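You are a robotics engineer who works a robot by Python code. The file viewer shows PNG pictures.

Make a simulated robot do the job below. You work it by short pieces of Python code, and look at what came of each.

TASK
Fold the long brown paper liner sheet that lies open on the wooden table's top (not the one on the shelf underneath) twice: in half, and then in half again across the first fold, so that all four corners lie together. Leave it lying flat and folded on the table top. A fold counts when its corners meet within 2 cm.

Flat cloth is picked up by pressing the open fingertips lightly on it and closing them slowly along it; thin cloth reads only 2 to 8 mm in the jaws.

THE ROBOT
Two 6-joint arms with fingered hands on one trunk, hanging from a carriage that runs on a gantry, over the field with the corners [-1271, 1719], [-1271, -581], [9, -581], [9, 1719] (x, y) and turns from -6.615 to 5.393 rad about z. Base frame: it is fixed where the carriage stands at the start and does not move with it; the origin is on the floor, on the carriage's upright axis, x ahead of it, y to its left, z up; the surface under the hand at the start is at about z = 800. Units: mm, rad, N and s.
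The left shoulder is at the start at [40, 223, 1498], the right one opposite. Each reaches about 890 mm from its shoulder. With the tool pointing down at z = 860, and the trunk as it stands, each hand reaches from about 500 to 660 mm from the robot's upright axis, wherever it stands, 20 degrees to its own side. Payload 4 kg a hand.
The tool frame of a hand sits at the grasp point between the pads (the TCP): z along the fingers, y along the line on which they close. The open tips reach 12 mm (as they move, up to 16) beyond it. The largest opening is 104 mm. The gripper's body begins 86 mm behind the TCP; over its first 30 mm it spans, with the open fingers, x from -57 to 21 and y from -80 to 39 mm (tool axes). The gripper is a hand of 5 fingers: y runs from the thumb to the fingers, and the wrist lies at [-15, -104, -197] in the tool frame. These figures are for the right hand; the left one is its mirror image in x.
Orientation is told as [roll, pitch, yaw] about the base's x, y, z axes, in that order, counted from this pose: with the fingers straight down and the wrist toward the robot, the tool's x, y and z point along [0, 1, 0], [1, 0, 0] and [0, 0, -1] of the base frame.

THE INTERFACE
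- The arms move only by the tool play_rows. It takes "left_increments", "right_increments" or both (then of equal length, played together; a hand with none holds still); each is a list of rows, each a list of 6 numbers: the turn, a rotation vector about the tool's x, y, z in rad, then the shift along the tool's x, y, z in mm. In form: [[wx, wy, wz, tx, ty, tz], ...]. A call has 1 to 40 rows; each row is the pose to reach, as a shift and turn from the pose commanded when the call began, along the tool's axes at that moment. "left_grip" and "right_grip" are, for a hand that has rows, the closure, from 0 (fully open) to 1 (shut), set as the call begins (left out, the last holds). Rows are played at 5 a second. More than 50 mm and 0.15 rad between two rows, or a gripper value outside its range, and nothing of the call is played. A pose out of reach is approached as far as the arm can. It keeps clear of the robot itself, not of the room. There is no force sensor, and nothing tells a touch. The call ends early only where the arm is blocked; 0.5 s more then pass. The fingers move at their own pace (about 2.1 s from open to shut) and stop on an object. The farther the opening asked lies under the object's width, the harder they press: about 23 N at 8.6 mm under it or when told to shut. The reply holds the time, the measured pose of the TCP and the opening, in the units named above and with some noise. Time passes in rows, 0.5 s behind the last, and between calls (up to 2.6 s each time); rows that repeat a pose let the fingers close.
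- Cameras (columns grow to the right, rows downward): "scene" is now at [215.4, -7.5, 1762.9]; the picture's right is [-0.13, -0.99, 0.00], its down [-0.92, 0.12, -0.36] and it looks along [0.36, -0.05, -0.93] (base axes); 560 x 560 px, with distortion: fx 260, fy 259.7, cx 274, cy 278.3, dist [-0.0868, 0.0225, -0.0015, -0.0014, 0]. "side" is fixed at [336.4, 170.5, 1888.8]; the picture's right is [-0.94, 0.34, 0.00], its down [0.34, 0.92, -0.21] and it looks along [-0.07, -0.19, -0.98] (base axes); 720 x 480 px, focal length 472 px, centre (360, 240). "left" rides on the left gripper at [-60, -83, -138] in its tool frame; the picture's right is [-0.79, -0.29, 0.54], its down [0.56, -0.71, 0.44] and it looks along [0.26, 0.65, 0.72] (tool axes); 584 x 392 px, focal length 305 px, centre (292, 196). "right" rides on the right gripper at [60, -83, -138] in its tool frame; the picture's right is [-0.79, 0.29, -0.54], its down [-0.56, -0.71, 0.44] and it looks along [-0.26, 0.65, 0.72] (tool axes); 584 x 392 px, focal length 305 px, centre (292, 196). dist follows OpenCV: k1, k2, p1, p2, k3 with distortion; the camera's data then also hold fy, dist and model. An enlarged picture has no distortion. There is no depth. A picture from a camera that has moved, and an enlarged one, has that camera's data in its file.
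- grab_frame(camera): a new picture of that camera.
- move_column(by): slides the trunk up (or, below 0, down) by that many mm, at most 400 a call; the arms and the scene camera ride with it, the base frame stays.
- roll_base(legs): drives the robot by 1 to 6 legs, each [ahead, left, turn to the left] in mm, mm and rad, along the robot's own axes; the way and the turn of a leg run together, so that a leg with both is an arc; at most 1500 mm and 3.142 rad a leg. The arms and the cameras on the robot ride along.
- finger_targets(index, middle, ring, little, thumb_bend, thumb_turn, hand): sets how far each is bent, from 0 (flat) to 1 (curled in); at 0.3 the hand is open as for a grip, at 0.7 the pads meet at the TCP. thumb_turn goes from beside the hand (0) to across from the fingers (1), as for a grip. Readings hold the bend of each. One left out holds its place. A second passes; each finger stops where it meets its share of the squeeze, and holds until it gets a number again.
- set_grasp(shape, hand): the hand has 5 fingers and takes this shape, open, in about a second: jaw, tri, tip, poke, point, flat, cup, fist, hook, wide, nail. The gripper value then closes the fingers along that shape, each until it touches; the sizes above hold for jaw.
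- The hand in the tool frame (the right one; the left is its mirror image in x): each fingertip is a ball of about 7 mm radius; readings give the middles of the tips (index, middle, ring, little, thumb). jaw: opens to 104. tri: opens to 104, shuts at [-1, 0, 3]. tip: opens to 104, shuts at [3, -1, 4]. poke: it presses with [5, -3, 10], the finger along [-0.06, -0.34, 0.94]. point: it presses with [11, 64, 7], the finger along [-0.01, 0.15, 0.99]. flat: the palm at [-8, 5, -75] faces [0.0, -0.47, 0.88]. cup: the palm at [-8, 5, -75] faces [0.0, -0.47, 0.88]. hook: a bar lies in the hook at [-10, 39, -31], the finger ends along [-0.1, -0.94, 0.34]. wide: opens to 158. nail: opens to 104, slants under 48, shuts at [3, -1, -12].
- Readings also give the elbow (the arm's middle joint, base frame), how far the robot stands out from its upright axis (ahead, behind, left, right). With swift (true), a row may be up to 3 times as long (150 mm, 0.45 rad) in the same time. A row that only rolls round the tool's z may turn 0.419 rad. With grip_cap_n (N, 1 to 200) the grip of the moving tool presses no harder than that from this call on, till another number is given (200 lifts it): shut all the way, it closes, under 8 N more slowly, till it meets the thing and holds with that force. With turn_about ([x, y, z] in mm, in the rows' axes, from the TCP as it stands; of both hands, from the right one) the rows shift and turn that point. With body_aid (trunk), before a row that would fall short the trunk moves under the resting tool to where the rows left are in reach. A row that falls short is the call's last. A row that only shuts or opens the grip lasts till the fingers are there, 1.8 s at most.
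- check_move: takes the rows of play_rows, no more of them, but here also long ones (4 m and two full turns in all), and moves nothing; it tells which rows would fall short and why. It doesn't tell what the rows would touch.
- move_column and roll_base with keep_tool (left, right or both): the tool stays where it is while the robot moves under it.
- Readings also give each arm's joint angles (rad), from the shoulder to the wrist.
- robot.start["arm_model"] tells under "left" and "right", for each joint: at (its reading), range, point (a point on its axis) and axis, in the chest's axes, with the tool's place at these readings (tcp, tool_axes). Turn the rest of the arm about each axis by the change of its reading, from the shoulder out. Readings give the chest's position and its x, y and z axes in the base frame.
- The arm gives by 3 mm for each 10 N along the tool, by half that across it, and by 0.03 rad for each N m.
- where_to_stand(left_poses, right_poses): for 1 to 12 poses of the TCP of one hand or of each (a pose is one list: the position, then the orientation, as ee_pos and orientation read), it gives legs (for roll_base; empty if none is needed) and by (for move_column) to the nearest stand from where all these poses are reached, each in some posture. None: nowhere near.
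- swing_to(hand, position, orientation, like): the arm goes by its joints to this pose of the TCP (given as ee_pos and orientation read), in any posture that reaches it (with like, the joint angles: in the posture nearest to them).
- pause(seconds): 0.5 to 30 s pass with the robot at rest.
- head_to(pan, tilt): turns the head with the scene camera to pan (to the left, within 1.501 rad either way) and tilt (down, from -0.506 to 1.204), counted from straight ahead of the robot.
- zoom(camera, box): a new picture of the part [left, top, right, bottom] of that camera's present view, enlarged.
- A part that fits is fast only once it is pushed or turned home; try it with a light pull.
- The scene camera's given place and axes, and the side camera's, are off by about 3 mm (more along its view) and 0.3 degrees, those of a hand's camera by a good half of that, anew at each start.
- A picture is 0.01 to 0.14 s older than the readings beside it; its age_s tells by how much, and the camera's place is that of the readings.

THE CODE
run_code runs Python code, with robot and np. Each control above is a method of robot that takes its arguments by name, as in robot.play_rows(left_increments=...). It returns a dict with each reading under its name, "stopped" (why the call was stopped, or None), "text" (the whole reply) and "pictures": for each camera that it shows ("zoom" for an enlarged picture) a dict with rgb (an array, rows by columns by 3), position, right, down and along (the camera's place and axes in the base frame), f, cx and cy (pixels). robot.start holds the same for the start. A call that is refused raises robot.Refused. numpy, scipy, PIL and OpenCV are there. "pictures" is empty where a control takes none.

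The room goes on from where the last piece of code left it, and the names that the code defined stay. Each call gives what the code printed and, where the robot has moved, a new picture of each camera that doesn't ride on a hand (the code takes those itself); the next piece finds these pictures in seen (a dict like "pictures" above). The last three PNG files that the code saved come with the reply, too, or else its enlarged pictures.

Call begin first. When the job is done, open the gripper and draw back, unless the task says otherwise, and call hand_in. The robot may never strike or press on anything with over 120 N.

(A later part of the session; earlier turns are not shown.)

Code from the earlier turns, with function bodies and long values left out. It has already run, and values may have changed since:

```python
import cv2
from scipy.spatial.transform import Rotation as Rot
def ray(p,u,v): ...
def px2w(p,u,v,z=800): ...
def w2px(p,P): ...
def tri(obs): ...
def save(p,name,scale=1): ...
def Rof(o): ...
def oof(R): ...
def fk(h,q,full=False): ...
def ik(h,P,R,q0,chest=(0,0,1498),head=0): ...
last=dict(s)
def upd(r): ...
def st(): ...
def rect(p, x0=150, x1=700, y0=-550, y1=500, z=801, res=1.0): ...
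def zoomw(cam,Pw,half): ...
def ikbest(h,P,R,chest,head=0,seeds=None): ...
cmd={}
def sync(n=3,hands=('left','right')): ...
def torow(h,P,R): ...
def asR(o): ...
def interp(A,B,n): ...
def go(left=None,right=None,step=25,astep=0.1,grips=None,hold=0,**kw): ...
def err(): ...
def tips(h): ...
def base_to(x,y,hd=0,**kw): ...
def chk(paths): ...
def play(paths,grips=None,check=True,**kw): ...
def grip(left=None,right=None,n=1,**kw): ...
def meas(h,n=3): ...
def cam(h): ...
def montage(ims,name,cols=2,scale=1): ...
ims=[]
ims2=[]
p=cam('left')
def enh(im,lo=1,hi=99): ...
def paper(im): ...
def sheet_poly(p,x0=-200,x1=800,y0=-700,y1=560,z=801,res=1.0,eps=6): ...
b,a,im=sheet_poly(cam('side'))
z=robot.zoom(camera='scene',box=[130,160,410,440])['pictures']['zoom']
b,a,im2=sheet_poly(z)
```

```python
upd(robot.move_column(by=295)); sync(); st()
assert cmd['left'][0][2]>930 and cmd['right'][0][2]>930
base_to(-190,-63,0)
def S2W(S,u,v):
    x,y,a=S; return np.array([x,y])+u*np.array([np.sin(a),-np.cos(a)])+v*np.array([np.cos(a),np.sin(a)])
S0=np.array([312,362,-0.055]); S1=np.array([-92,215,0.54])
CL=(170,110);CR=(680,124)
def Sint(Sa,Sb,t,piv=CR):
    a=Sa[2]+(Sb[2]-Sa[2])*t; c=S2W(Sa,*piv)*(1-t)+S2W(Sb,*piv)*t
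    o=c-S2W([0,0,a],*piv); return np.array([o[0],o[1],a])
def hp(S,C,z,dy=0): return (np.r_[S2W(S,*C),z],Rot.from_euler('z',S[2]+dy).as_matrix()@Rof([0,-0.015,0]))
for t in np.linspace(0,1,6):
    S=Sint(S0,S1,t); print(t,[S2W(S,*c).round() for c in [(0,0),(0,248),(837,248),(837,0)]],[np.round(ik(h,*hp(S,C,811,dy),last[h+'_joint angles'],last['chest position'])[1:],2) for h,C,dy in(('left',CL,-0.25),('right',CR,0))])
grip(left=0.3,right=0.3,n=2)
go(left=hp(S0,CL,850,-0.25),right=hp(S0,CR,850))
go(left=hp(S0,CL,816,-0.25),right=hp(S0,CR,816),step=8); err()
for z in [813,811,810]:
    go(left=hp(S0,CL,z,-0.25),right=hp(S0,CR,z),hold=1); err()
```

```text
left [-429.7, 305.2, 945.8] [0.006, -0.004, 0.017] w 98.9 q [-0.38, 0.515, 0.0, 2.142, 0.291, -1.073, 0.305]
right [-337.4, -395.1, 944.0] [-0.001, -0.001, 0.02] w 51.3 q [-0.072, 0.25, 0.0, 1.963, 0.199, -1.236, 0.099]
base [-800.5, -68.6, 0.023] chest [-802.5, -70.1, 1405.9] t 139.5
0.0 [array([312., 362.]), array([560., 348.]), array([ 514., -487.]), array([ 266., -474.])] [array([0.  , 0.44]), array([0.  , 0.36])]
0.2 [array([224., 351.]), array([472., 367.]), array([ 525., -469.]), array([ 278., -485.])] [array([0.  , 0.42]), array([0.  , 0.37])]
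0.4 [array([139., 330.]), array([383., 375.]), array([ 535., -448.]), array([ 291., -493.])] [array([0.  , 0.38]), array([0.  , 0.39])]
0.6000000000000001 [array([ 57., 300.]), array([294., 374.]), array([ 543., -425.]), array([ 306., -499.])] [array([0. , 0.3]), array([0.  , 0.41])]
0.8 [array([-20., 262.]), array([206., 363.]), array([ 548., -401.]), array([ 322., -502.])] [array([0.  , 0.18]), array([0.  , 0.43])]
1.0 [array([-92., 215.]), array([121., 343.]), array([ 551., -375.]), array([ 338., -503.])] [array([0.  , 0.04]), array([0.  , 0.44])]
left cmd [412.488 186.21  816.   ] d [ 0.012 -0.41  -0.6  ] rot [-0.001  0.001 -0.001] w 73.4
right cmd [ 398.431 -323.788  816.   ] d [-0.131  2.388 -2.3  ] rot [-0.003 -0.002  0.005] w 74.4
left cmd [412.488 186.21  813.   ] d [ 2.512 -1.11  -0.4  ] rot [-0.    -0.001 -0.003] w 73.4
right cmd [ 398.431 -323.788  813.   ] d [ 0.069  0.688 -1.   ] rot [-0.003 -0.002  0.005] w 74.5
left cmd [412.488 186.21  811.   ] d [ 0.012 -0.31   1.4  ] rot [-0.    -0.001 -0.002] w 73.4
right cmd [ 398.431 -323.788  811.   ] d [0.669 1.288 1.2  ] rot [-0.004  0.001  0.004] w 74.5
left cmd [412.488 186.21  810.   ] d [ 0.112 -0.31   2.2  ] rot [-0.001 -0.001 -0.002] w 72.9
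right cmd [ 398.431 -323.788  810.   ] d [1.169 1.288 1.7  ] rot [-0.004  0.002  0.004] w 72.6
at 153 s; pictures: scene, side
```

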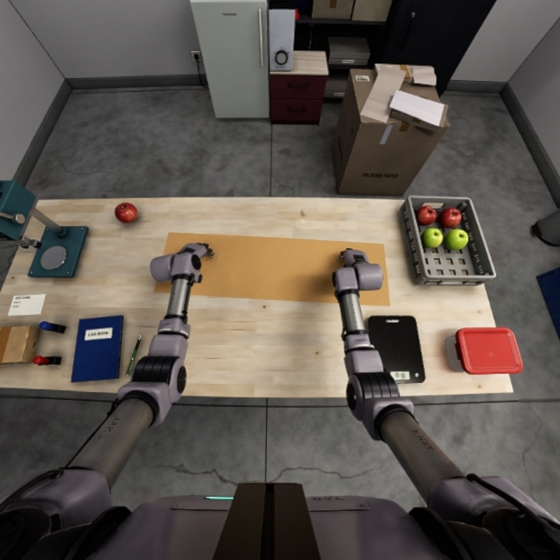

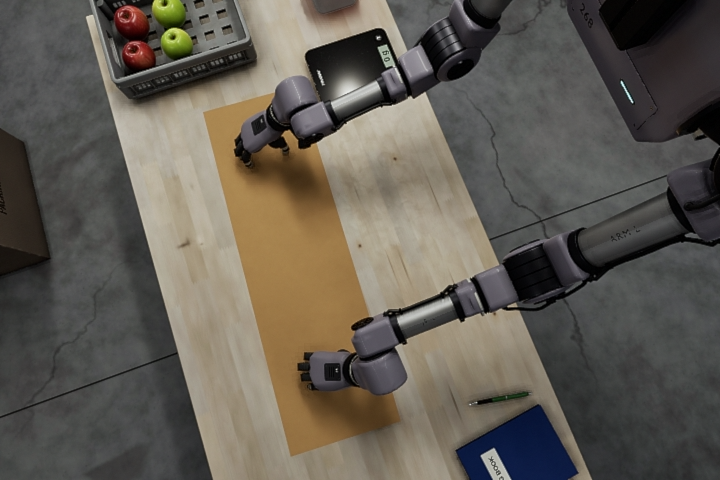

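```python
def show(S,name='a.png',p=None,L=837,W=248,x0=-200,x1=750,y0=-620,y1=480):
    im=rect(p or cam('side'),x0,x1,y0,y1)
    if S is not None:
        c=np.array([S2W(S,*q) for q in [(0,0),(0,W),(L,W),(L,0)]])
        cv2.polylines(im,[np.stack([y1-c[:,1],x1-c[:,0]],-1).astype(np.int32)],True,(0,255,0),1)
    save(im,name)
ts=np.linspace(0,0.25,13)[1:]
play({'left':[hp(Sint(S0,S1,t),CL,810.5,-0.25) for t in ts],'right':[hp(Sint(S0,S1,t),CR,810.2) for t in ts]})
err(); print(last['left_fingertips'],last['right_fingertips'])
show(Sint(S0,S1,0.25)); montage([cam('left'),cam('right')],'l.png')
```

```text
left cmd [328.135 187.486 810.5  ] d [ 0.665 -0.786  1.   ] rot [ 0.     0.001 -0.003] w 73.5
right cmd [ 389.816 -318.964  810.2  ] d [1.884 0.864 1.   ] rot [-0.005  0.007  0.   ] w 72.6
[[-8.7, 43.4, 4.1], [10.4, 44.1, 3.9], [30.4, 44.1, -0.2], [51.8, 43.3, -13.0], [0.5, -43.7, 3.2]] [[9.0, 43.5, 4.2], [-9.7, 43.5, 4.0], [-29.9, 44.1, -0.3], [-50.6, 38.8, -11.6], [-0.1, -44.1, 3.0]]
at 156 s; pictures: scene, side, a.png, l.png
```

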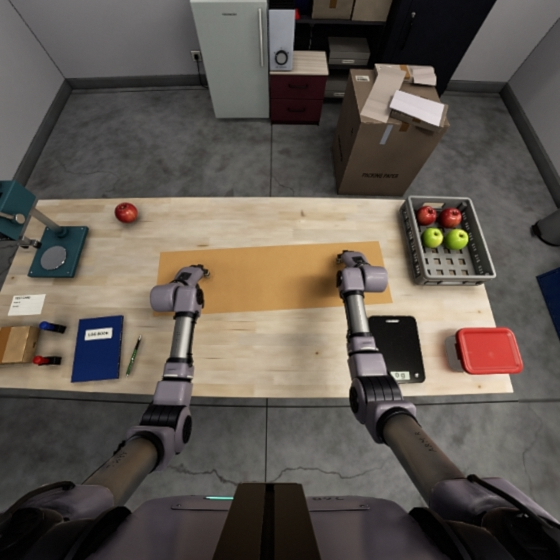

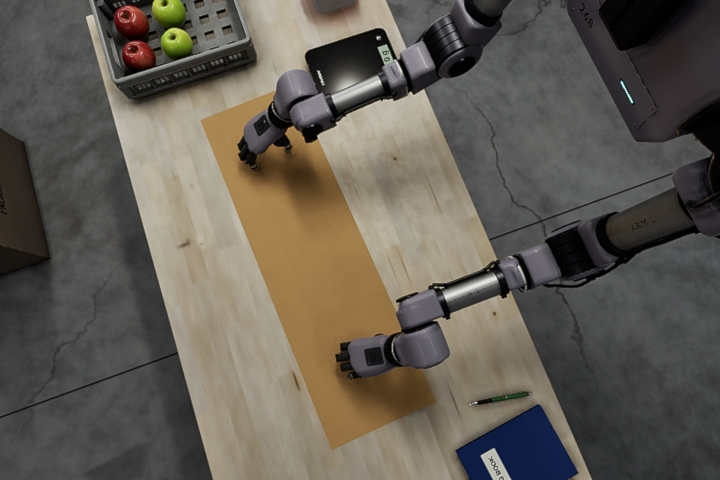

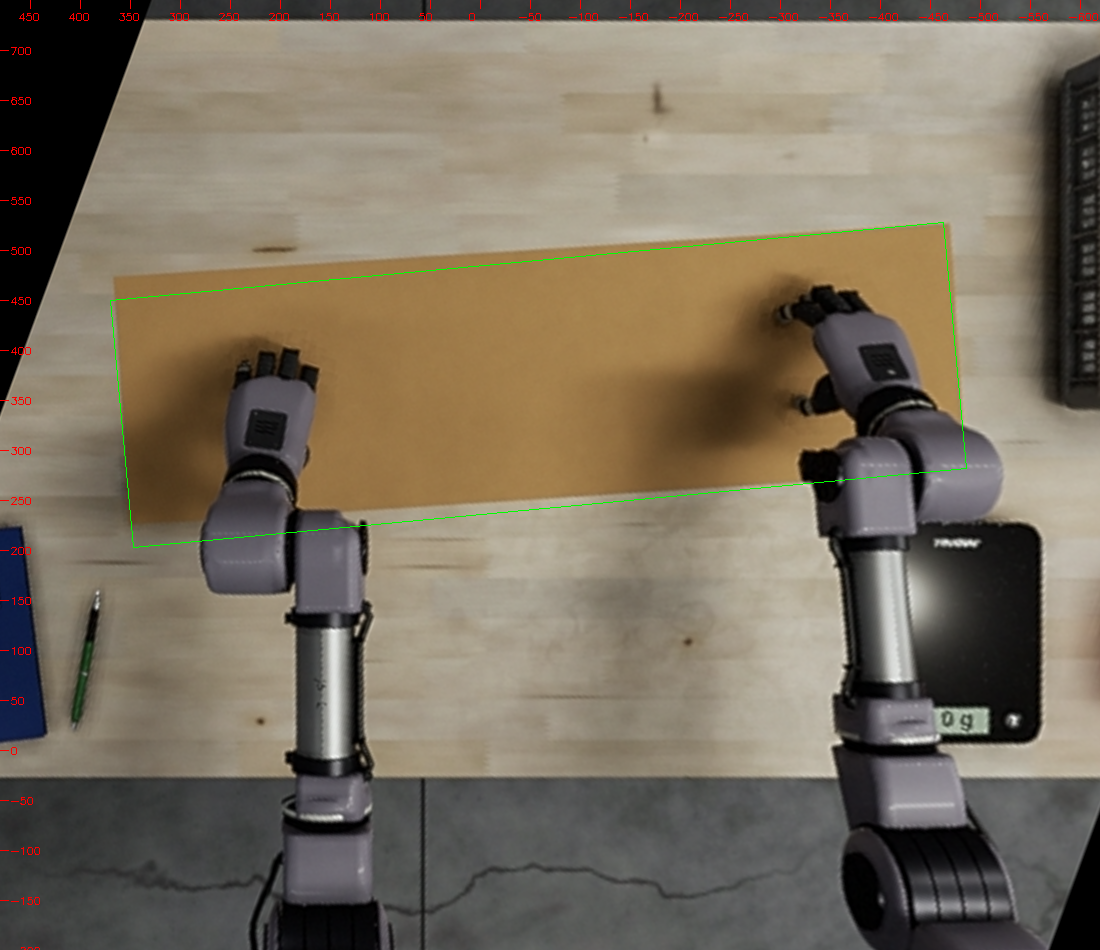

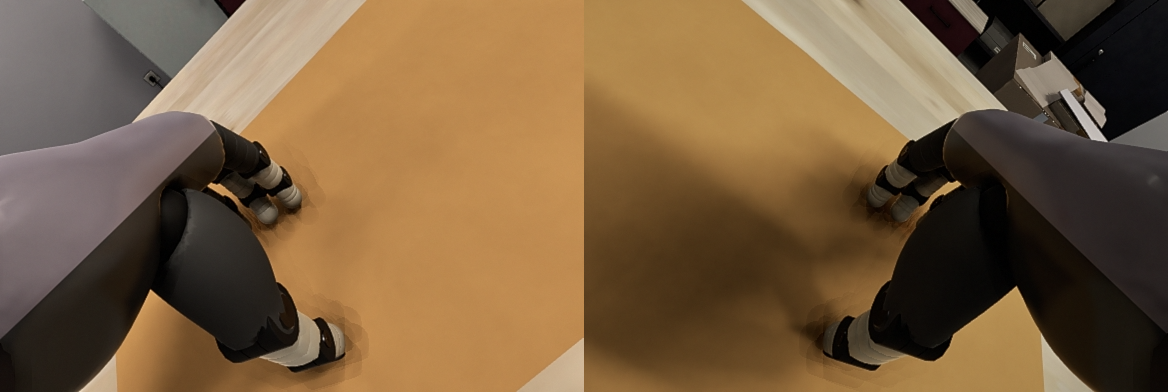

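```python
def fitS(p=None,L=837,W=248,prev=None,x0=-250,x1=740,y0=-570,y1=480):
    p=p or cam('side')
    im=rect(p,x0,x1,y0,y1); m=paper(im).astype(np.uint8)
    m=cv2.morphologyEx(m,cv2.MORPH_OPEN,np.ones((7,7),np.uint8))
    cs,_=cv2.findContours(m,cv2.RETR_EXTERNAL,cv2.CHAIN_APPROX_NONE)
    c=np.vstack([k[:,0] for k in cs if cv2.contourArea(k)>1500])
    Wp=np.stack([x1-c[:,1],y1-c[:,0]],-1).astype(np.float32)
    box=cv2.boxPoints(cv2.minAreaRect(Wp))
    e1,e2=box[1]-box[0],box[2]-box[1]
    lo,sh=(e1,e2) if np.linalg.norm(e1)>np.linalg.norm(e2) else (e2,e1)
    ref=np.array([np.sin(prev[2]),-np.cos(prev[2])]) if prev is not None else np.array([0,-1])
    if lo@ref<0: lo=-lo
    a=np.arctan2(lo[0],-lo[1]); o=box.mean(0)-S2W([0,0,a],L/2,W/2)
    return np.array([o[0],o[1],a]),(float(np.linalg.norm(lo)),float(np.linalg.norm(sh)))
def W2S(S,P):
    d=np.array(P[:2])-S[:2]; a=S[2]
    return (d@np.array([np.sin(a),-np.cos(a)]),d@np.array([np.cos(a),np.sin(a)]))
def slide(Sa,Sb,hands=('left','right'),step=5,piv=CR,z=None,yawf=1.0):
    C={h:W2S(Sa,cmd[h][0]) for h in hands}
    n=int(np.ceil(max(np.linalg.norm(S2W(Sb,*C[h])-S2W(Sa,*C[h])) for h in hands)/step))
    n=max(n,int(abs(Sb[2]-Sa[2])/0.03)+1)
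    paths={h:[] for h in hands}
    for t in np.arange(1,n+1)/n:
        S=Sint(Sa,Sb,t,piv)
        for h in hands: paths[h].append((np.r_[S2W(S,*C[h]),cmd[h][0][2] if z is None else z[h]],Rot.from_euler('z',(S[2]-Sa[2])*yawf).as_matrix()@cmd[h][1]))
    play(paths)
S,d=fitS(); print(S,d,[W2S(S,cmd[h][0]) for h in cmd])
Sb=Sint(S,S1,0.3); slide(S,Sb,step=4); S,d=fitS(); print(Sb,S,d,[W2S(S,cmd[h][0]) for h in cmd]); err()
show(Sb); montage([cam('left'),cam('right')],'l.png')
```

```text
[225.274 351.634   0.063] (837.6334838867188, 248.89952087402344) [(np.float64(170.261595587268), np.float64(92.3898006054075)), (np.float64(679.5782932733), np.float64(122.26456350312924))]
[122.936 325.465   0.206] [124.936 325.08    0.207] (837.9848022460938, 248.6807403564453) [(np.float64(169.5889470753933), np.float64(90.29875590324279)), (np.float64(678.9425725920273), np.float64(119.53715827171361))]
left cmd [248.172 177.679 810.5  ] d [ 1.828 -2.379  1.   ] rot [ 0.003 -0.    -0.005] w 72.0
right cmd [ 381.507 -314.782  810.2  ] d [1.093 0.882 1.5  ] rot [-0.002  0.005  0.002] w 74.4
at 160 s; pictures: scene, side, a.png, l.png
```

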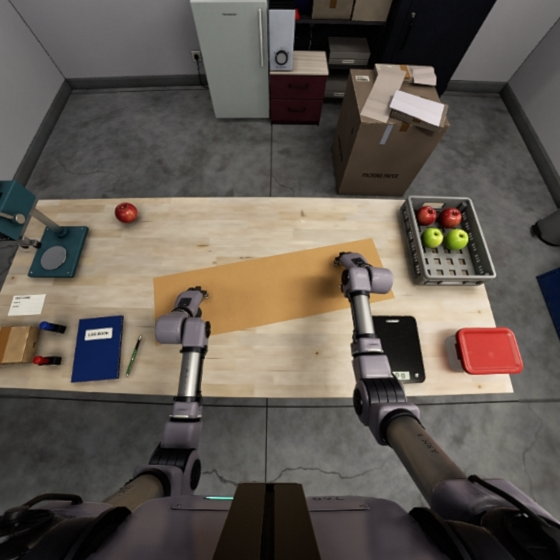

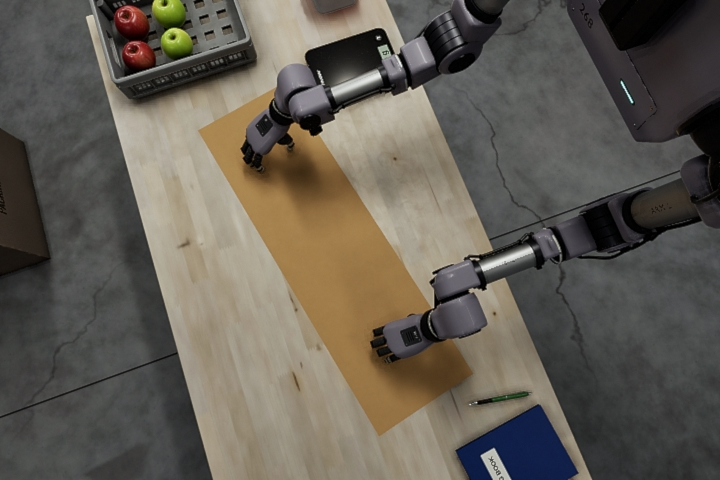

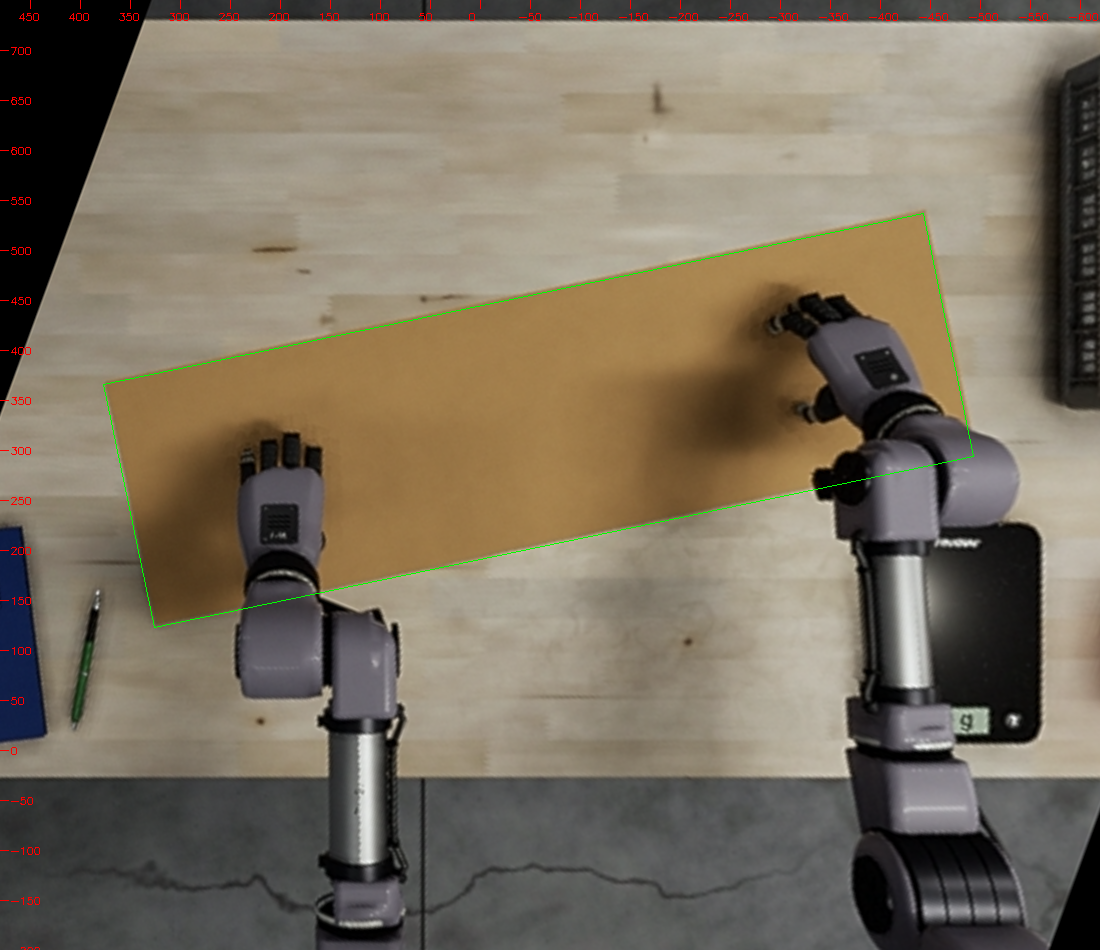

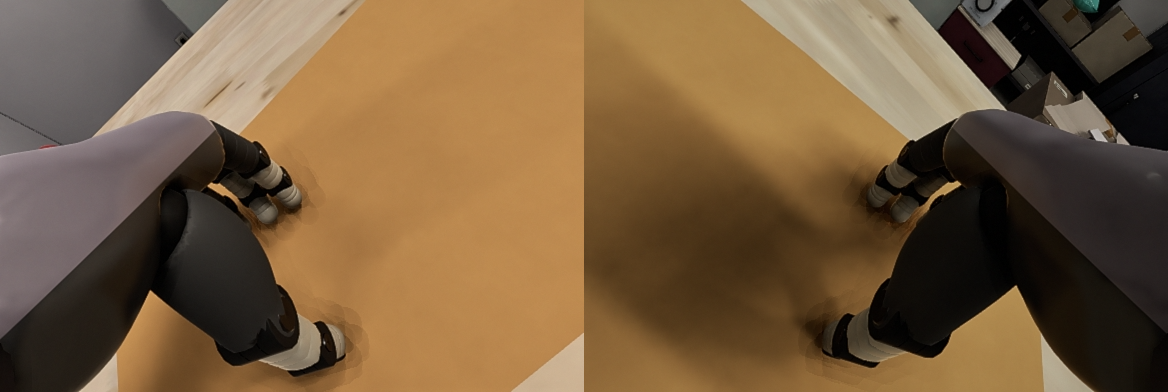

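```python
def up(dz,hands=('left','right'),step=10):
    go(**{h:(cmd[h][0]+[0,0,dz],None) for h in hands},step=step)
up(35)
base_to(-290,-90,0)
S,d=fitS(); print(S,d)
CL=(130,130);CR=(560,124)
for t in np.linspace(0,1,3):
    Sx=Sint(S,S1,t,(680,124)); print(t,[np.round(ik(h,*hp(Sx,C,811,dy),last[h+'_joint angles'],last['chest position'])[1:],2) for h,C,dy in(('left',CL,-0.5),('right',CR,-0.1))])
go(left=hp(S,CL,845,-0.5),right=hp(S,CR,845,-0.1))
go(left=hp(S,CL,816,-0.5),right=hp(S,CR,816,-0.1),step=8,hold=1); err()
go(left=hp(S,CL,810.3,-0.5),right=hp(S,CR,810.3,-0.1),step=2,hold=1); err()
Sb=Sint(S,S1,0.6,(680,124)); slide(S,Sb,step=4,piv=(680,124)); S,d=fitS(); print(Sb,S,d,[W2S(S,cmd[h][0]) for h in cmd]); err()
show(Sb)
```

```text
[125.257 324.802   0.205] (837.0026245117188, 249.25328063964844)
0.0 [array([0.  , 0.56]), array([0.  , 0.17])]
0.5 [array([0. , 0.5]), array([0.  , 0.17])]
1.0 [array([0.  , 0.36]), array([0.  , 0.19])]
left cmd [279.046 224.061 816.   ] d [-1.046  0.039  3.   ] rot [-0.001 -0.003  0.002] w 73.1
right cmd [ 360.906 -198.118  816.   ] d [ 1.494 -0.782  1.5  ] rot [0.002 0.003 0.003] w 75.7
left cmd [279.046 224.061 810.3  ] d [-0.546 -0.661  1.4  ] rot [-0.001 -0.003 -0.   ] w 73.1
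right cmd [ 360.906 -198.118  810.3  ] d [ 0.294 -0.882 -0.3  ] rot [-0.     0.003  0.003] w 70.5
[-10.05  266.745   0.406] [ 28.9   291.015   0.33 ] (840.9904174804688, 248.5672607421875) [(np.float64(130.03078866289832), np.float64(94.85444317692789)), (np.float64(559.2299508361479), np.float64(121.76316276334899))]
left cmd [160.737 198.688 810.3  ] d [-0.837  0.612  1.9  ] rot [ 0.002  0.001 -0.004] w 73.0
right cmd [ 325.124 -198.695  810.3  ] d [ 0.776 -1.405  2.   ] rot [-0.     0.007 -0.008] w 72.1
at 178 s; pictures: scene, side, a.png
```

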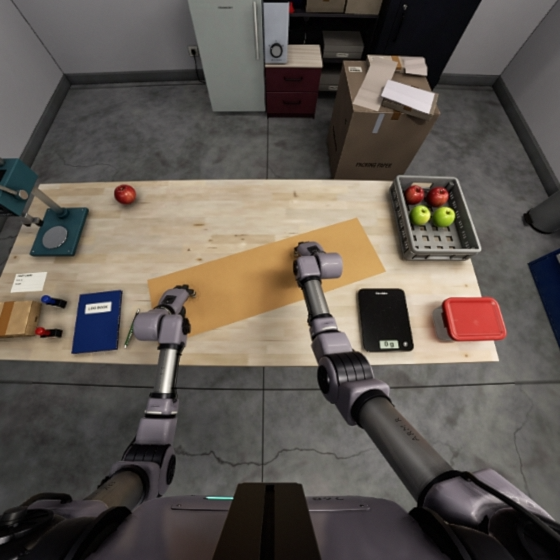

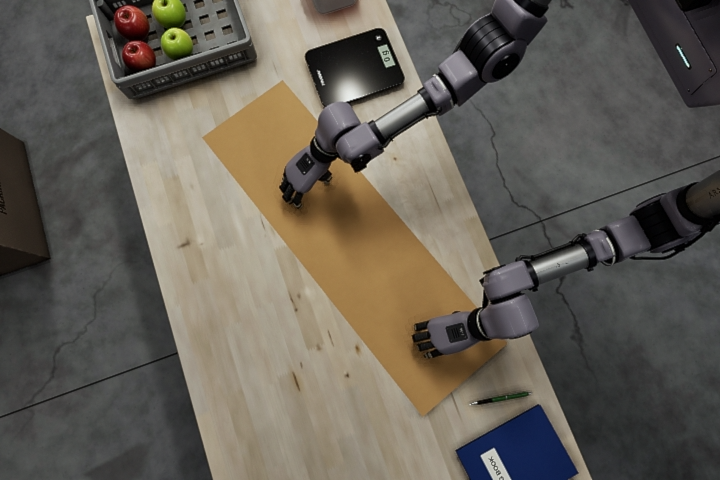

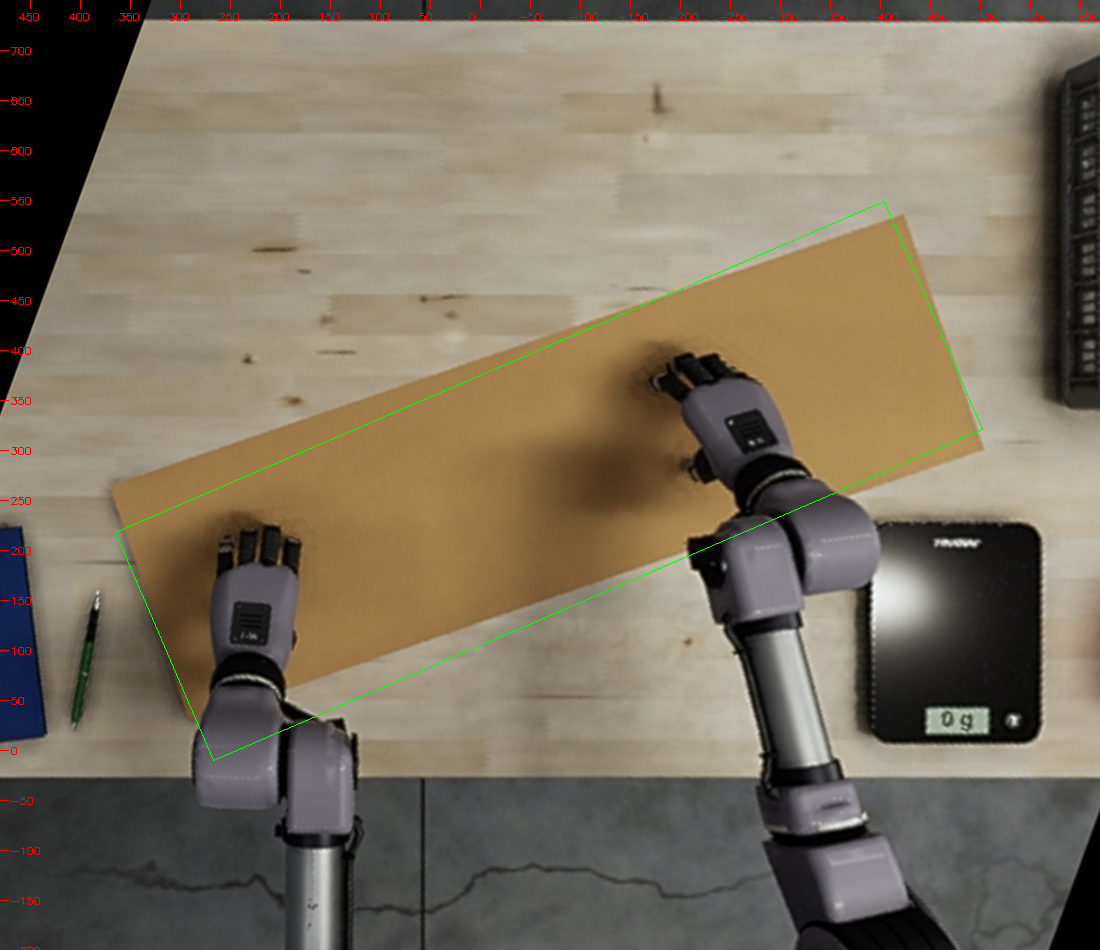

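```python
for f in [0.5,1.0]:
    Sb=Sint(S,S1,f,(680,124)); slide(S,Sb,step=4,piv=(680,124)); S,d=fitS(); print(Sb,S,d,[np.round(W2S(S,cmd[h][0])) for h in cmd]); err()
show(Sb); montage([cam('left'),cam('right')],'l.png')
```

```text
[-33.755 256.128   0.435] [-30.999 257.093   0.431] (841.4156494140625, 249.8582000732422) [array([129.,  92.]), array([558., 121.])]
left cmd [107.047 178.153 810.3  ] d [1.153 1.347 0.8  ] rot [ 0.004  0.003 -0.001] w 73.0
right cmd [ 312.248 -199.774  810.3  ] d [1.352 0.374 1.3  ] rot [ 0.     0.004 -0.002] w 73.3
[-92.   215.     0.54] [-81.886 221.38    0.516] (837.2334594726562, 248.43655395507812) [array([128.,  84.]), array([556., 122.])]
left cmd [ 53.811 151.535 810.3  ] d [1.189 2.465 0.1  ] rot [ 0.001  0.002 -0.001] w 73.0
right cmd [ 298.882 -201.843  810.3  ] d [ 1.018 -0.457  0.9  ] rot [-0.003  0.004 -0.001] w 73.5
at 185 s; pictures: scene, side, a.png, l.png
```

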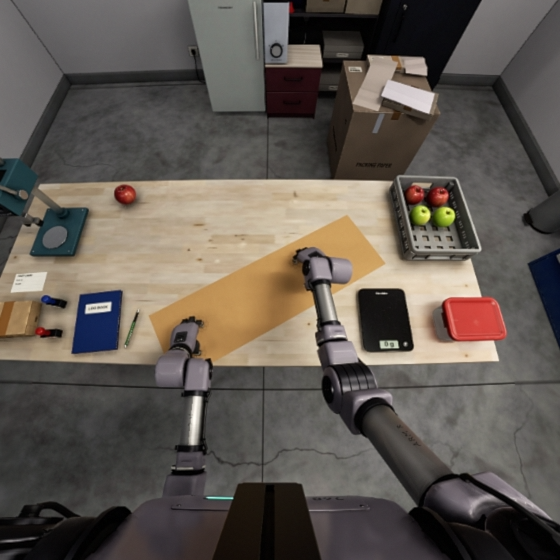

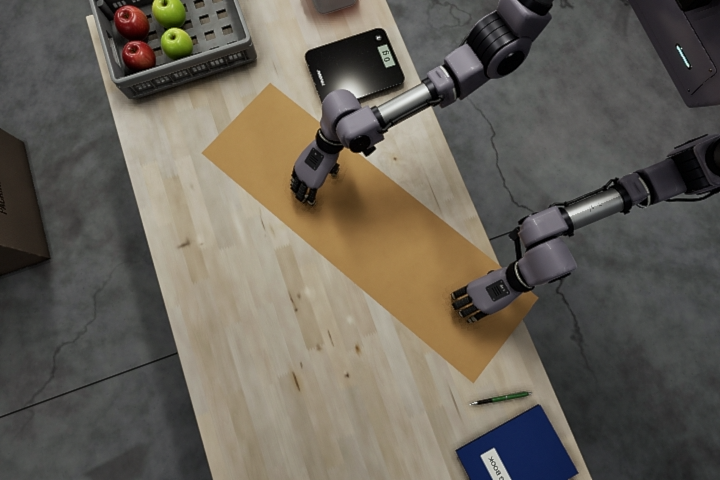

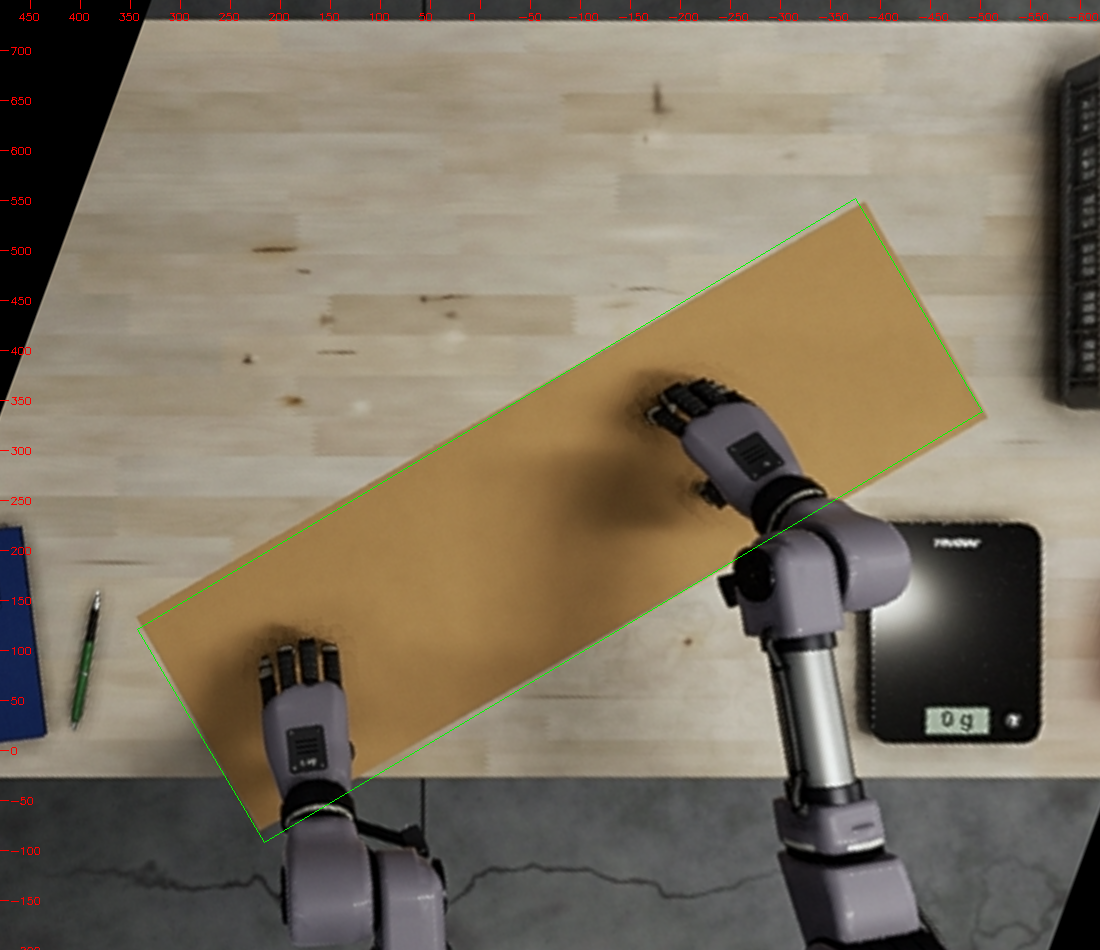

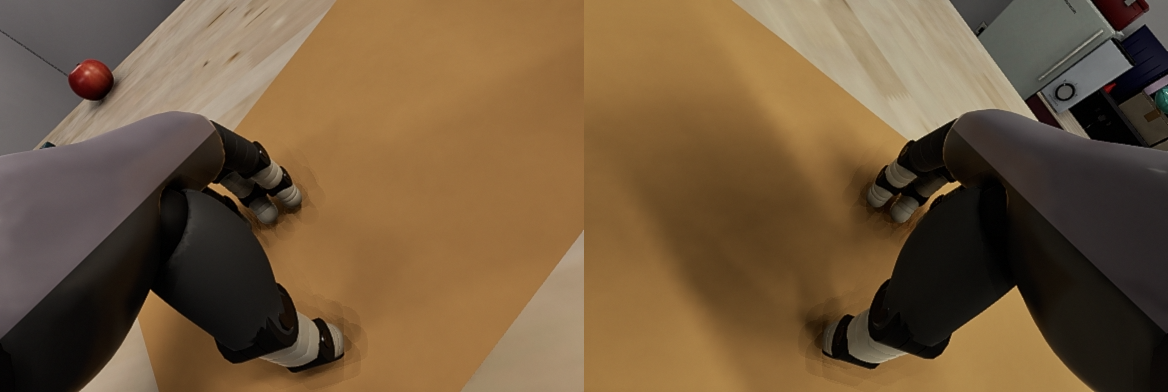

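```python
Sb=np.array([-100,208,0.56]); slide(S,Sb,step=3,piv=(680,124)); 
up(15,step=3); up(130,step=25)
S,d=fitS(); print(S,d)
def rel2w(base,xr,yr):
    return np.array(base[:2])+Rot.from_euler('z',base[2]).apply([xr,yr,0])[:2]
for cz in [1350,1300,1250]:
  for xr in [480,540,600,660]:
    out=[]
    for yr in [170,250,400]:
      for pt,z in [(-1.2,800),(-0.8,880)]:
        q,e,m=ik('left',[xr,yr,z],Rof([0,pt,0]),[0.1,0.2,0,1.0,0,0.7,0],(0,0,cz))
        out.append('%5.2f'%m if e<1 else '  .  ')
    print(cz,xr,out,q)
```

```text
Traceback (most recent call last):
  File "code23", line 3, in <module>
    up(15,step=3); up(130,step=25)
                   ~~^^^^^^^^^^^^^
  File "code21", line 3, in up
    go(**{h:(cmd[h][0]+[0,0,dz],None) for h in hands},step=step)
    ~~^^^^^^^^^^^^^^^^^^^^^^^^^^^^^^^^^^^^^^^^^^^^^^^^^^^^^^^^^^
  File "code7", line 39, in go
    return play({h:interp(cmd[h],t,n)+[t]*hold for h,t in T.items()},grips,**kw)
  File "code9", line 12, in play
    if bad: raise RuntimeError('would fall short: %s'%bad)
            ^^^^^^^^^^^^^^^^^^^^^^^^^^^^^^^^^^^^^^^^^^^^^^
RuntimeError: would fall short: [('left hand would fall short', "row 1, 2, 3, 4, 5, 6 (row 1: the arm would meet the robot's body; short by 19.0 mm and 0.0 rad; the last pose is in reach with the trunk moved by 150.0 mm; with body_aid the robot looks for a place from which the rows are in reach)"), ('right hand would fall short', "row 2, 3, 4, 5, 6 (row 2: the arm would meet the robot's body; short by 16.0 mm and 0.0 rad; another posture of the arm reaches the last pose; with body_aid the robot looks for a place from which the rows are in reach)")]
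at 188 s; pictures: scene, side
```

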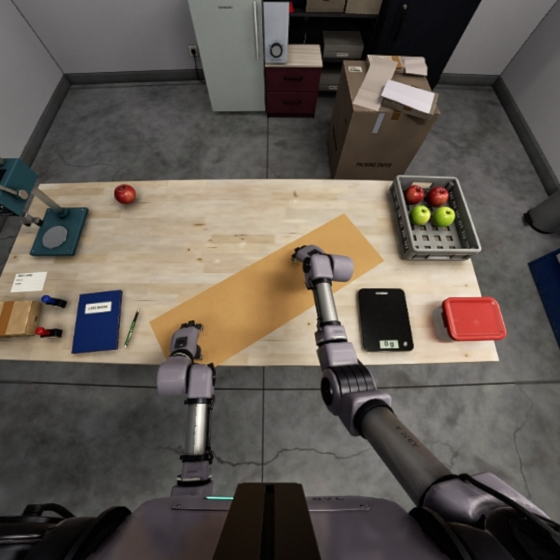

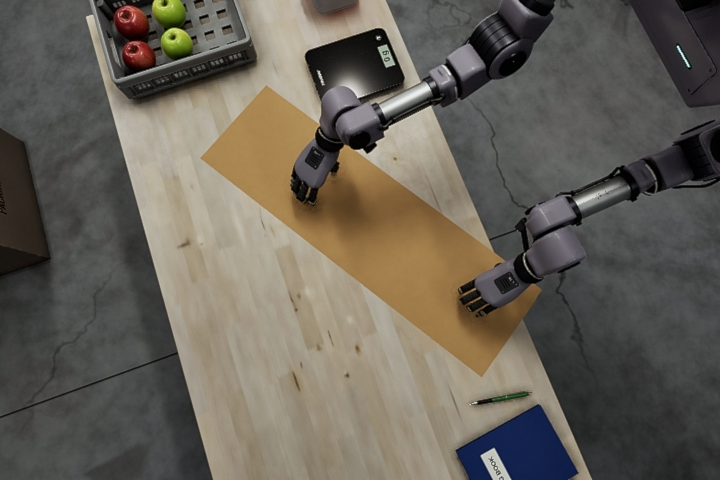

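```python
st()
upd(robot.move_column(by=100)); sync()
go(left=([80,290,935],[0,0,0]),right=([250,-380,935],[0,0,0]))
go(left=([170,290,1000],[0,0,0]),right=([200,-450,1050],[0,0,0]))
S,d=fitS(); print(S,d)
def rel2w(base,xr,yr):
    return np.array(base[:2])+Rot.from_euler('z',base[2]).apply([xr,yr,0])[:2]
for cz in [1350,1300,1250]:
  for xr in [480,540,600,660]:
    out=[]
    for yr in [170,250,400]:
      for pt,z in [(-1.2,800),(-0.8,880)]:
        q,e,m=ik('left',[xr,yr,z],Rof([0,pt,0]),[0.1,0.2,0,1.0,0,0.7,0],(0,0,cz))
        out.append('%5.2f'%m if e<1 else '  .  ')
    print(cz,xr,out,q)
```

```text
left [38.6, 145.4, 827.0] [0.0, -0.013, 0.165] w 73.0 q [-0.459, -0.183, 0.0, 1.89, -0.258, -0.773, 0.152]
right [299.0, -197.2, 826.1] [-0.004, -0.015, 0.562] w 73.1 q [0.391, -0.206, 0.0, 1.059, 0.169, -0.883, -0.611]
base [-287.9, -93.2, -0.003] chest [-285.5, -91.3, 1406.7] t 188.0
[-99.918 209.128   0.556] (840.370849609375, 247.8741455078125)
1350 480 [' 0.22', ' 0.11', ' 0.36', ' 0.34', ' 0.58', '  .  '] [-0.318  0.411  0.     1.676  0.534  0.111 -0.127]
1350 540 [' 0.24', ' 0.13', ' 0.37', ' 0.35', '  .  ', ' 0.73'] [-0.122  0.328  0.     1.447 -0.008  0.121  0.336]
1350 600 ['  .  ', '  .  ', '  .  ', '  .  ', '  .  ', ' 0.69'] [ 0.079  0.291  0.     1.188 -0.303  0.196  0.582]
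1350 660 ['  .  ', '  .  ', '  .  ', '  .  ', '  .  ', ' 0.66'] [ 0.296  0.254  0.     0.905 -0.387  0.276  0.607]
1300 480 [' 0.19', ' 0.15', ' 0.36', ' 0.40', ' 0.65', '  .  '] [-0.333  0.495  0.     1.738  0.06   0.028  0.425]
1300 540 [' 0.21', ' 0.19', ' 0.36', ' 0.44', ' 0.63', '  .  '] [-0.16   0.393  0.     1.611 -0.08  -0.01   0.473]
1300 600 [' 0.23', ' 0.18', ' 0.37', ' 0.43', ' 0.38', ' 0.75'] [ 0.04   0.352  0.     1.328 -0.578  0.104  0.923]
1300 660 ['  .  ', '  .  ', '  .  ', ' 0.39', '  .  ', ' 0.71'] [ 0.246  0.306  0.     1.078 -0.674  0.176  0.953]
1250 480 [' 0.16', '  .  ', ' 0.35', '  .  ', ' 0.70', ' 0.37'] [-0.42   0.847  0.     1.717 -1.801 -0.225  2.632]
1250 540 [' 0.18', '  .  ', ' 0.36', '  .  ', ' 0.67', ' 0.78'] [-0.186  0.462  0.     1.734 -0.242 -0.113  0.702]
1250 600 [' 0.20', '  .  ', ' 0.36', '  .  ', ' 0.64', ' 0.79'] [ 0.012  0.385  0.     1.661  0.234 -0.223  0.153]
1250 660 [' 0.23', ' 0.15', ' 0.37', ' 0.35', ' 0.47', ' 0.80'] [ 0.225  0.4    0.     1.189 -1.164  0.146  1.538]
at 196 s; pictures: scene, side
```

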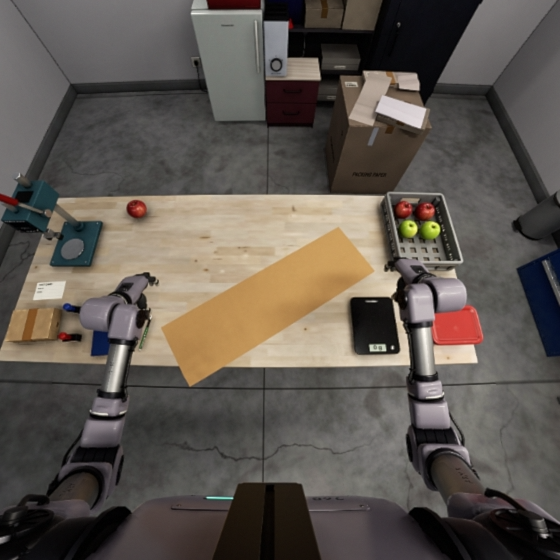

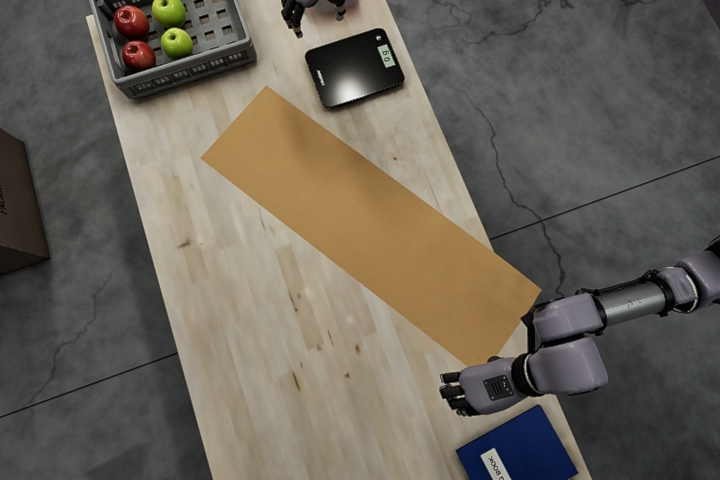

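```python
def trace(h,poses,q0,chest,head=0):
    q=np.array(q0,float); Q=[];E=[]
    for P,R in poses:
        q,e,m=ik(h,P,R,q,chest,head); Q.append(q);E.append((e,m))
    return np.array(Q),np.array(E)
def arc(x0,y,yaw=0,n=12):
    out=[]
    for th in np.linspace(0,2.1,n):   # flap angle
        P=np.array([x0+106-106*np.cos(th),y,802+106*np.sin(th)])
        out.append((P,Rof([0,max(-1.2,th-1.57),yaw])))
    return out
for cz in [1300,1240]:
  for yr in [270,400]:
    for x0 in [400,480,560]:
        ps=arc(x0,yr)[::-1]
        Q,E=trace('left',ps,[0.3,0.3,0,1.5,0,-1.3,0],(0,0,cz))
        print(cz,yr,x0,'err',E[:,0].round(0),'maxstep',np.abs(np.diff(Q,axis=0)).max().round(2),'q_grasp',Q[-1].round(2),'q_end',Q[0].round(2))
```

```text
1300 270 400 err [0. 0. 0. 0. 0. 0. 0. 0. 0. 0. 0. 0.] maxstep 0.39 q_grasp [-0.39 -0.    0.    1.38 -0.    0.85 -0.  ] q_end [ 0.63 -0.    0.    1.28 -0.   -1.8   0.  ]
1300 270 480 err [0. 0. 0. 0. 0. 0. 0. 0. 0. 0. 0. 0.] maxstep 0.5 q_grasp [-0.19 -0.    0.    1.24 -0.    0.8  -0.  ] q_end [ 0.96 -0.    0.    0.68 -0.   -1.52  0.  ]
1300 270 560 err [39.  0.  0.  0.  0.  0.  0.  0.  0.  0.  0.  0.] maxstep 0.67 q_grasp [ 0.05 -0.    0.    1.   -0.    0.8  -0.  ] q_end [ 1.21 -0.01  0.    0.18 -0.02 -1.14  0.02]
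1300 400 400 err [ 0.  0.  0.  0.  0.  0.  0.  0. 16. 36. 42. 48.] maxstep 1.43 q_grasp [-0.44  0.49  0.    1.35 -2.55 -0.82  3.  ] q_end [ 0.68  0.26  0.    1.15  0.23 -1.73 -0.11]
1300 400 480 err [  3.  34.  73. 108. 137. 152. 145. 124.  97.  74.  67.  60.] maxstep 0.75 q_grasp [ 0.43  0.5   0.    0.03  2.86 -1.55 -2.6 ] q_end [ 1.18  0.2   0.    0.21  0.1  -1.27 -0.2 ]
1300 400 560 err [ 54.  15.  22.  59.  91. 112. 113.  96.  70.  47.  42.  36.] maxstep 0.79 q_grasp [ 0.55  0.46  0.    0.03  2.86 -1.36 -2.62] q_end [ 1.2   0.17  0.    0.2   0.06 -1.1  -0.16]
1240 270 400 err [0. 0. 0. 0. 0. 0. 0. 0. 0. 0. 0. 0.] maxstep 0.41 q_grasp [-0.49 -0.    0.    1.67 -0.    0.67  0.  ] q_end [ 0.69 -0.    0.    1.38 -0.   -1.96  0.  ]
1240 270 480 err [0. 0. 0. 0. 0. 0. 0. 0. 0. 0. 0. 0.] maxstep 0.44 q_grasp [-0.28 -0.    0.    1.53 -0.    0.59 -0.  ] q_end [ 0.98 -0.    0.    0.84 -0.   -1.7   0.  ]
1240 270 560 err [30.  0.  0.  0.  0.  0.  0.  0.  0.  0.  0.  0.] maxstep 0.52 q_grasp [-0.05 -0.    0.    1.33 -0.    0.57 -0.  ] q_end [ 1.3  -0.01  0.    0.18 -0.01 -1.26  0.01]
1240 400 400 err [ 0.  0.  0.  0.  0.  0.  0.  0.  0. 18. 24. 30.] maxstep 1.07 q_grasp [-0.53  0.62  0.    1.52 -2.42 -0.79  3.  ] q_end [ 0.73  0.28  0.    1.26  0.24 -1.89 -0.09]
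1240 400 480 err [0. 0. 0. 0. 0. 0. 0. 9. 0. 0. 0. 0.] maxstep 2.22 q_grasp [-0.26  0.32  0.    1.43  0.26  0.67  0.07] q_end [ 1.11  0.21  0.    0.54  0.11 -1.55 -0.18]
1240 400 560 err [ 45.   5.  32.  70. 104. 130. 137. 125. 101.  74.  66.  58.] maxstep 0.81 q_grasp [ 0.59  0.48  0.    0.03  2.86 -1.45 -2.58] q_end [ 1.29  0.17  0.    0.2   0.05 -1.22 -0.17]
at 196 s; pictures: none, as the robot has not moved
```

```python
def B(): return last['robot x, y, heading']
def rp(xr,yr,z,pitch=0,yaw=0,roll=0):
    b=B(); return (np.r_[rel2w(b,xr,yr),z],Rot.from_euler('z',b[2]).as_matrix()@Rof([roll,pitch,yaw]))
def relof(P):
    b=B(); return Rot.from_euler('z',-b[2]).apply([P[0]-b[0],P[1]-b[1],P[2] if len(P)>2 else 0])
def base_to(x,y,hd=0,turn_first=False,**kw):
    bx,by,bh=B(); dh=hd-bh
    if turn_first and abs(dh)>0.03:
        upd(robot.roll_base(legs=[[0.,0.,float(dh)]],**kw)); bx,by,bh=B(); dh=hd-bh
    d=Rot.from_euler('z',-bh).apply([x-bx,y-by,0])
    legs=[[float(d[0]),float(d[1]),float(dh)]] if abs(dh)<0.03 else [[float(d[0]),float(d[1]),0.],[0.,0.,float(dh)]]
    r=upd(robot.roll_base(legs=legs,**kw)); sync(); return r
go(left=rp(500,270,1000),right=rp(500,-270,1130))
G=S2W(S,55,14); print(G)
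bt=G-Rot.from_euler('z',S[2]).apply([500,270,0])[:2]; print(bt)
base_to(-650,-318,S[2])
upd(robot.set_grasp(shape='tri',hand='left'))
upd(robot.move_column(by=float(1290-last['chest position'][2]))); sync(); st()
go(left=rp(400,270,860,-0.3),grips={'left':0.55})
go(left=rp(400,270,803,-1.2)); err(); st()
print(last['left_elbow'],last['right_elbow'])
```

```text
[-58.996 169.805]
[-341.147 -323.441]
left [-374.7, 180.3, 783.4] [-0.001, -0.002, 0.563] w 104.0 q [0.045, -0.005, 0.0, 1.731, -0.002, -1.127, -0.005]
right [-84.5, -275.4, 910.9] [0.003, 0.001, 0.567] w 73.1 q [0.159, 0.01, 0.0, 2.026, 0.012, -1.541, 0.007]
base [-648.9, -314.8, 0.564] chest [-651.9, -313.8, 1289.6] t 209.2
Traceback (most recent call last):
  File "code26", line 21, in <module>
    go(left=rp(400,270,803,-1.2)); err(); st()
    ~~^^^^^^^^^^^^^^^^^^^^^^^^^^^
  File "code7", line 39, in go
    return play({h:interp(cmd[h],t,n)+[t]*hold for h,t in T.items()},grips,**kw)
  File "code9", line 12, in play
    if bad: raise RuntimeError('would fall short: %s'%bad)
            ^^^^^^^^^^^^^^^^^^^^^^^^^^^^^^^^^^^^^^^^^^^^^^
RuntimeError: would fall short: [('left hand would fall short', "row 7, 8, 9 (row 7: the arm can't take that pose from this posture; short by 9.0 mm and 0.14 rad; another posture of the arm reaches the last pose; with body_aid the robot looks for a place from which the rows are in reach)")]
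at 211 s; pictures: scene, side
```

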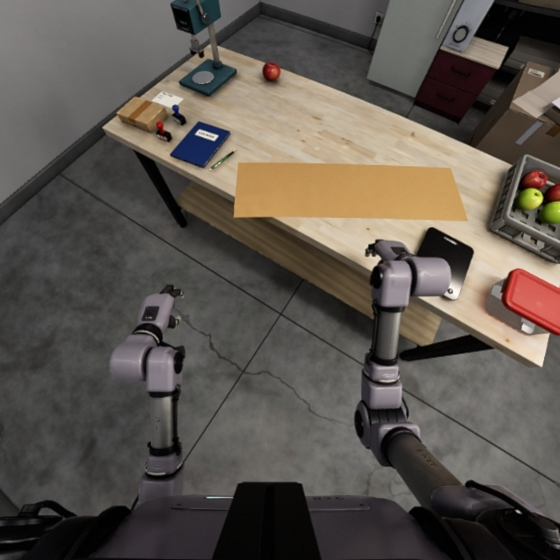

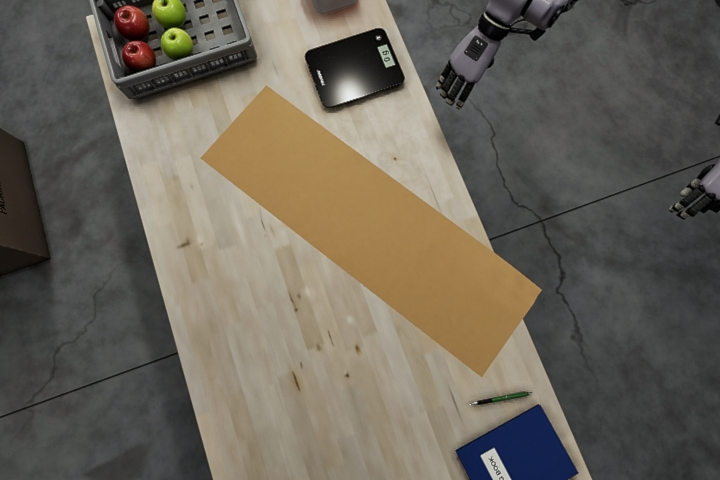

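```python
st()
print(relof(cmd['left'][0]))
for yr in [262,266,270,274,278,290]:
  for n in [7,9,14,25]:
    T=rp(400,yr,803,-1.2)
    r=chk({'left':interp(cmd['left'],T,n)})
    print(yr,n,r[0][1][:110] if r else 'ok')
```

```text
left [-455.8, 126.8, 858.6] [-0.003, -0.296, 0.566] w 46.5 q [-0.382, -0.024, 0.0, 2.239, -0.003, -0.915, -0.019]
right [-84.9, -275.4, 910.7] [0.003, 0.001, 0.567] w 73.1 q [0.159, 0.01, 0.0, 2.026, 0.012, -1.539, 0.007]
base [-648.9, -314.8, 0.564] chest [-651.9, -313.9, 1289.6] t 211.3
[400. 270. 860.]
262 7 row 5, 6, 7 (row 5: the arm can't take that pose from this posture; short by 7.0 mm and 0.105 rad; another pos
262 9 row 7, 8, 9 (row 7: the arm can't take that pose from this posture; short by 9.0 mm and 0.14 rad; another post
262 14 row 10, 11, 12, 13, 14 (row 10: the arm can't take that pose from this posture; short by 5.0 mm and 0.087 rad;
262 25 row 17, 18, 19, 20, 21, 22, 23, 24, 25 (row 17: the arm can't take that pose from this posture; short by 3.0 m
266 7 row 5, 6, 7 (row 5: the arm can't take that pose from this posture; short by 7.0 mm and 0.105 rad; another pos
266 9 row 7, 8, 9 (row 7: the arm can't take that pose from this posture; short by 9.0 mm and 0.14 rad; another post
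266 14 row 10, 11, 12, 13, 14 (row 10: the arm can't take that pose from this posture; short by 5.0 mm and 0.087 rad;
266 25 row 17, 18, 19, 20, 21, 22, 23, 24, 25 (row 17: the arm can't take that pose from this posture; short by 3.0 m
270 7 row 5, 6, 7 (row 5: the arm can't take that pose from this posture; short by 7.0 mm and 0.105 rad; another pos
270 9 row 7, 8, 9 (row 7: the arm can't take that pose from this posture; short by 9.0 mm and 0.14 rad; another post
270 14 row 10, 11, 12, 13, 14 (row 10: the arm can't take that pose from this posture; short by 5.0 mm and 0.087 rad;
270 25 row 17, 18, 19, 20, 21, 22, 23, 24, 25 (row 17: the arm can't take that pose from this posture; short by 3.0 m
274 7 row 5, 6, 7 (row 5: the arm can't take that pose from this posture; short by 7.0 mm and 0.105 rad; another pos
274 9 row 7, 8, 9 (row 7: the arm can't take that pose from this posture; short by 9.0 mm and 0.14 rad; another post
274 14 row 10, 11, 12, 13, 14 (row 10: the arm can't take that pose from this posture; short by 4.0 mm and 0.07 rad; 
274 25 row 17, 18, 19, 20, 21, 22, 23, 24, 25 (row 17: the arm can't take that pose from this posture; short by 3.0 m
278 7 row 5, 6, 7 (row 5: the arm can't take that pose from this posture; short by 7.0 mm and 0.105 rad; another pos
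278 9 row 7, 8, 9 (row 7: the arm can't take that pose from this posture; short by 9.0 mm and 0.14 rad; another post
278 14 ok
278 25 row 17, 18, 19, 20, 21, 22, 23, 24, 25 (row 17: the arm can't take that pose from this posture; short by 3.0 m
290 7 row 5, 6, 7 (row 5: the arm can't take that pose from this posture; short by 7.0 mm and 0.105 rad; another pos
290 9 ok
290 14 ok
290 25 ok
at 211 s; pictures: scene, side
```

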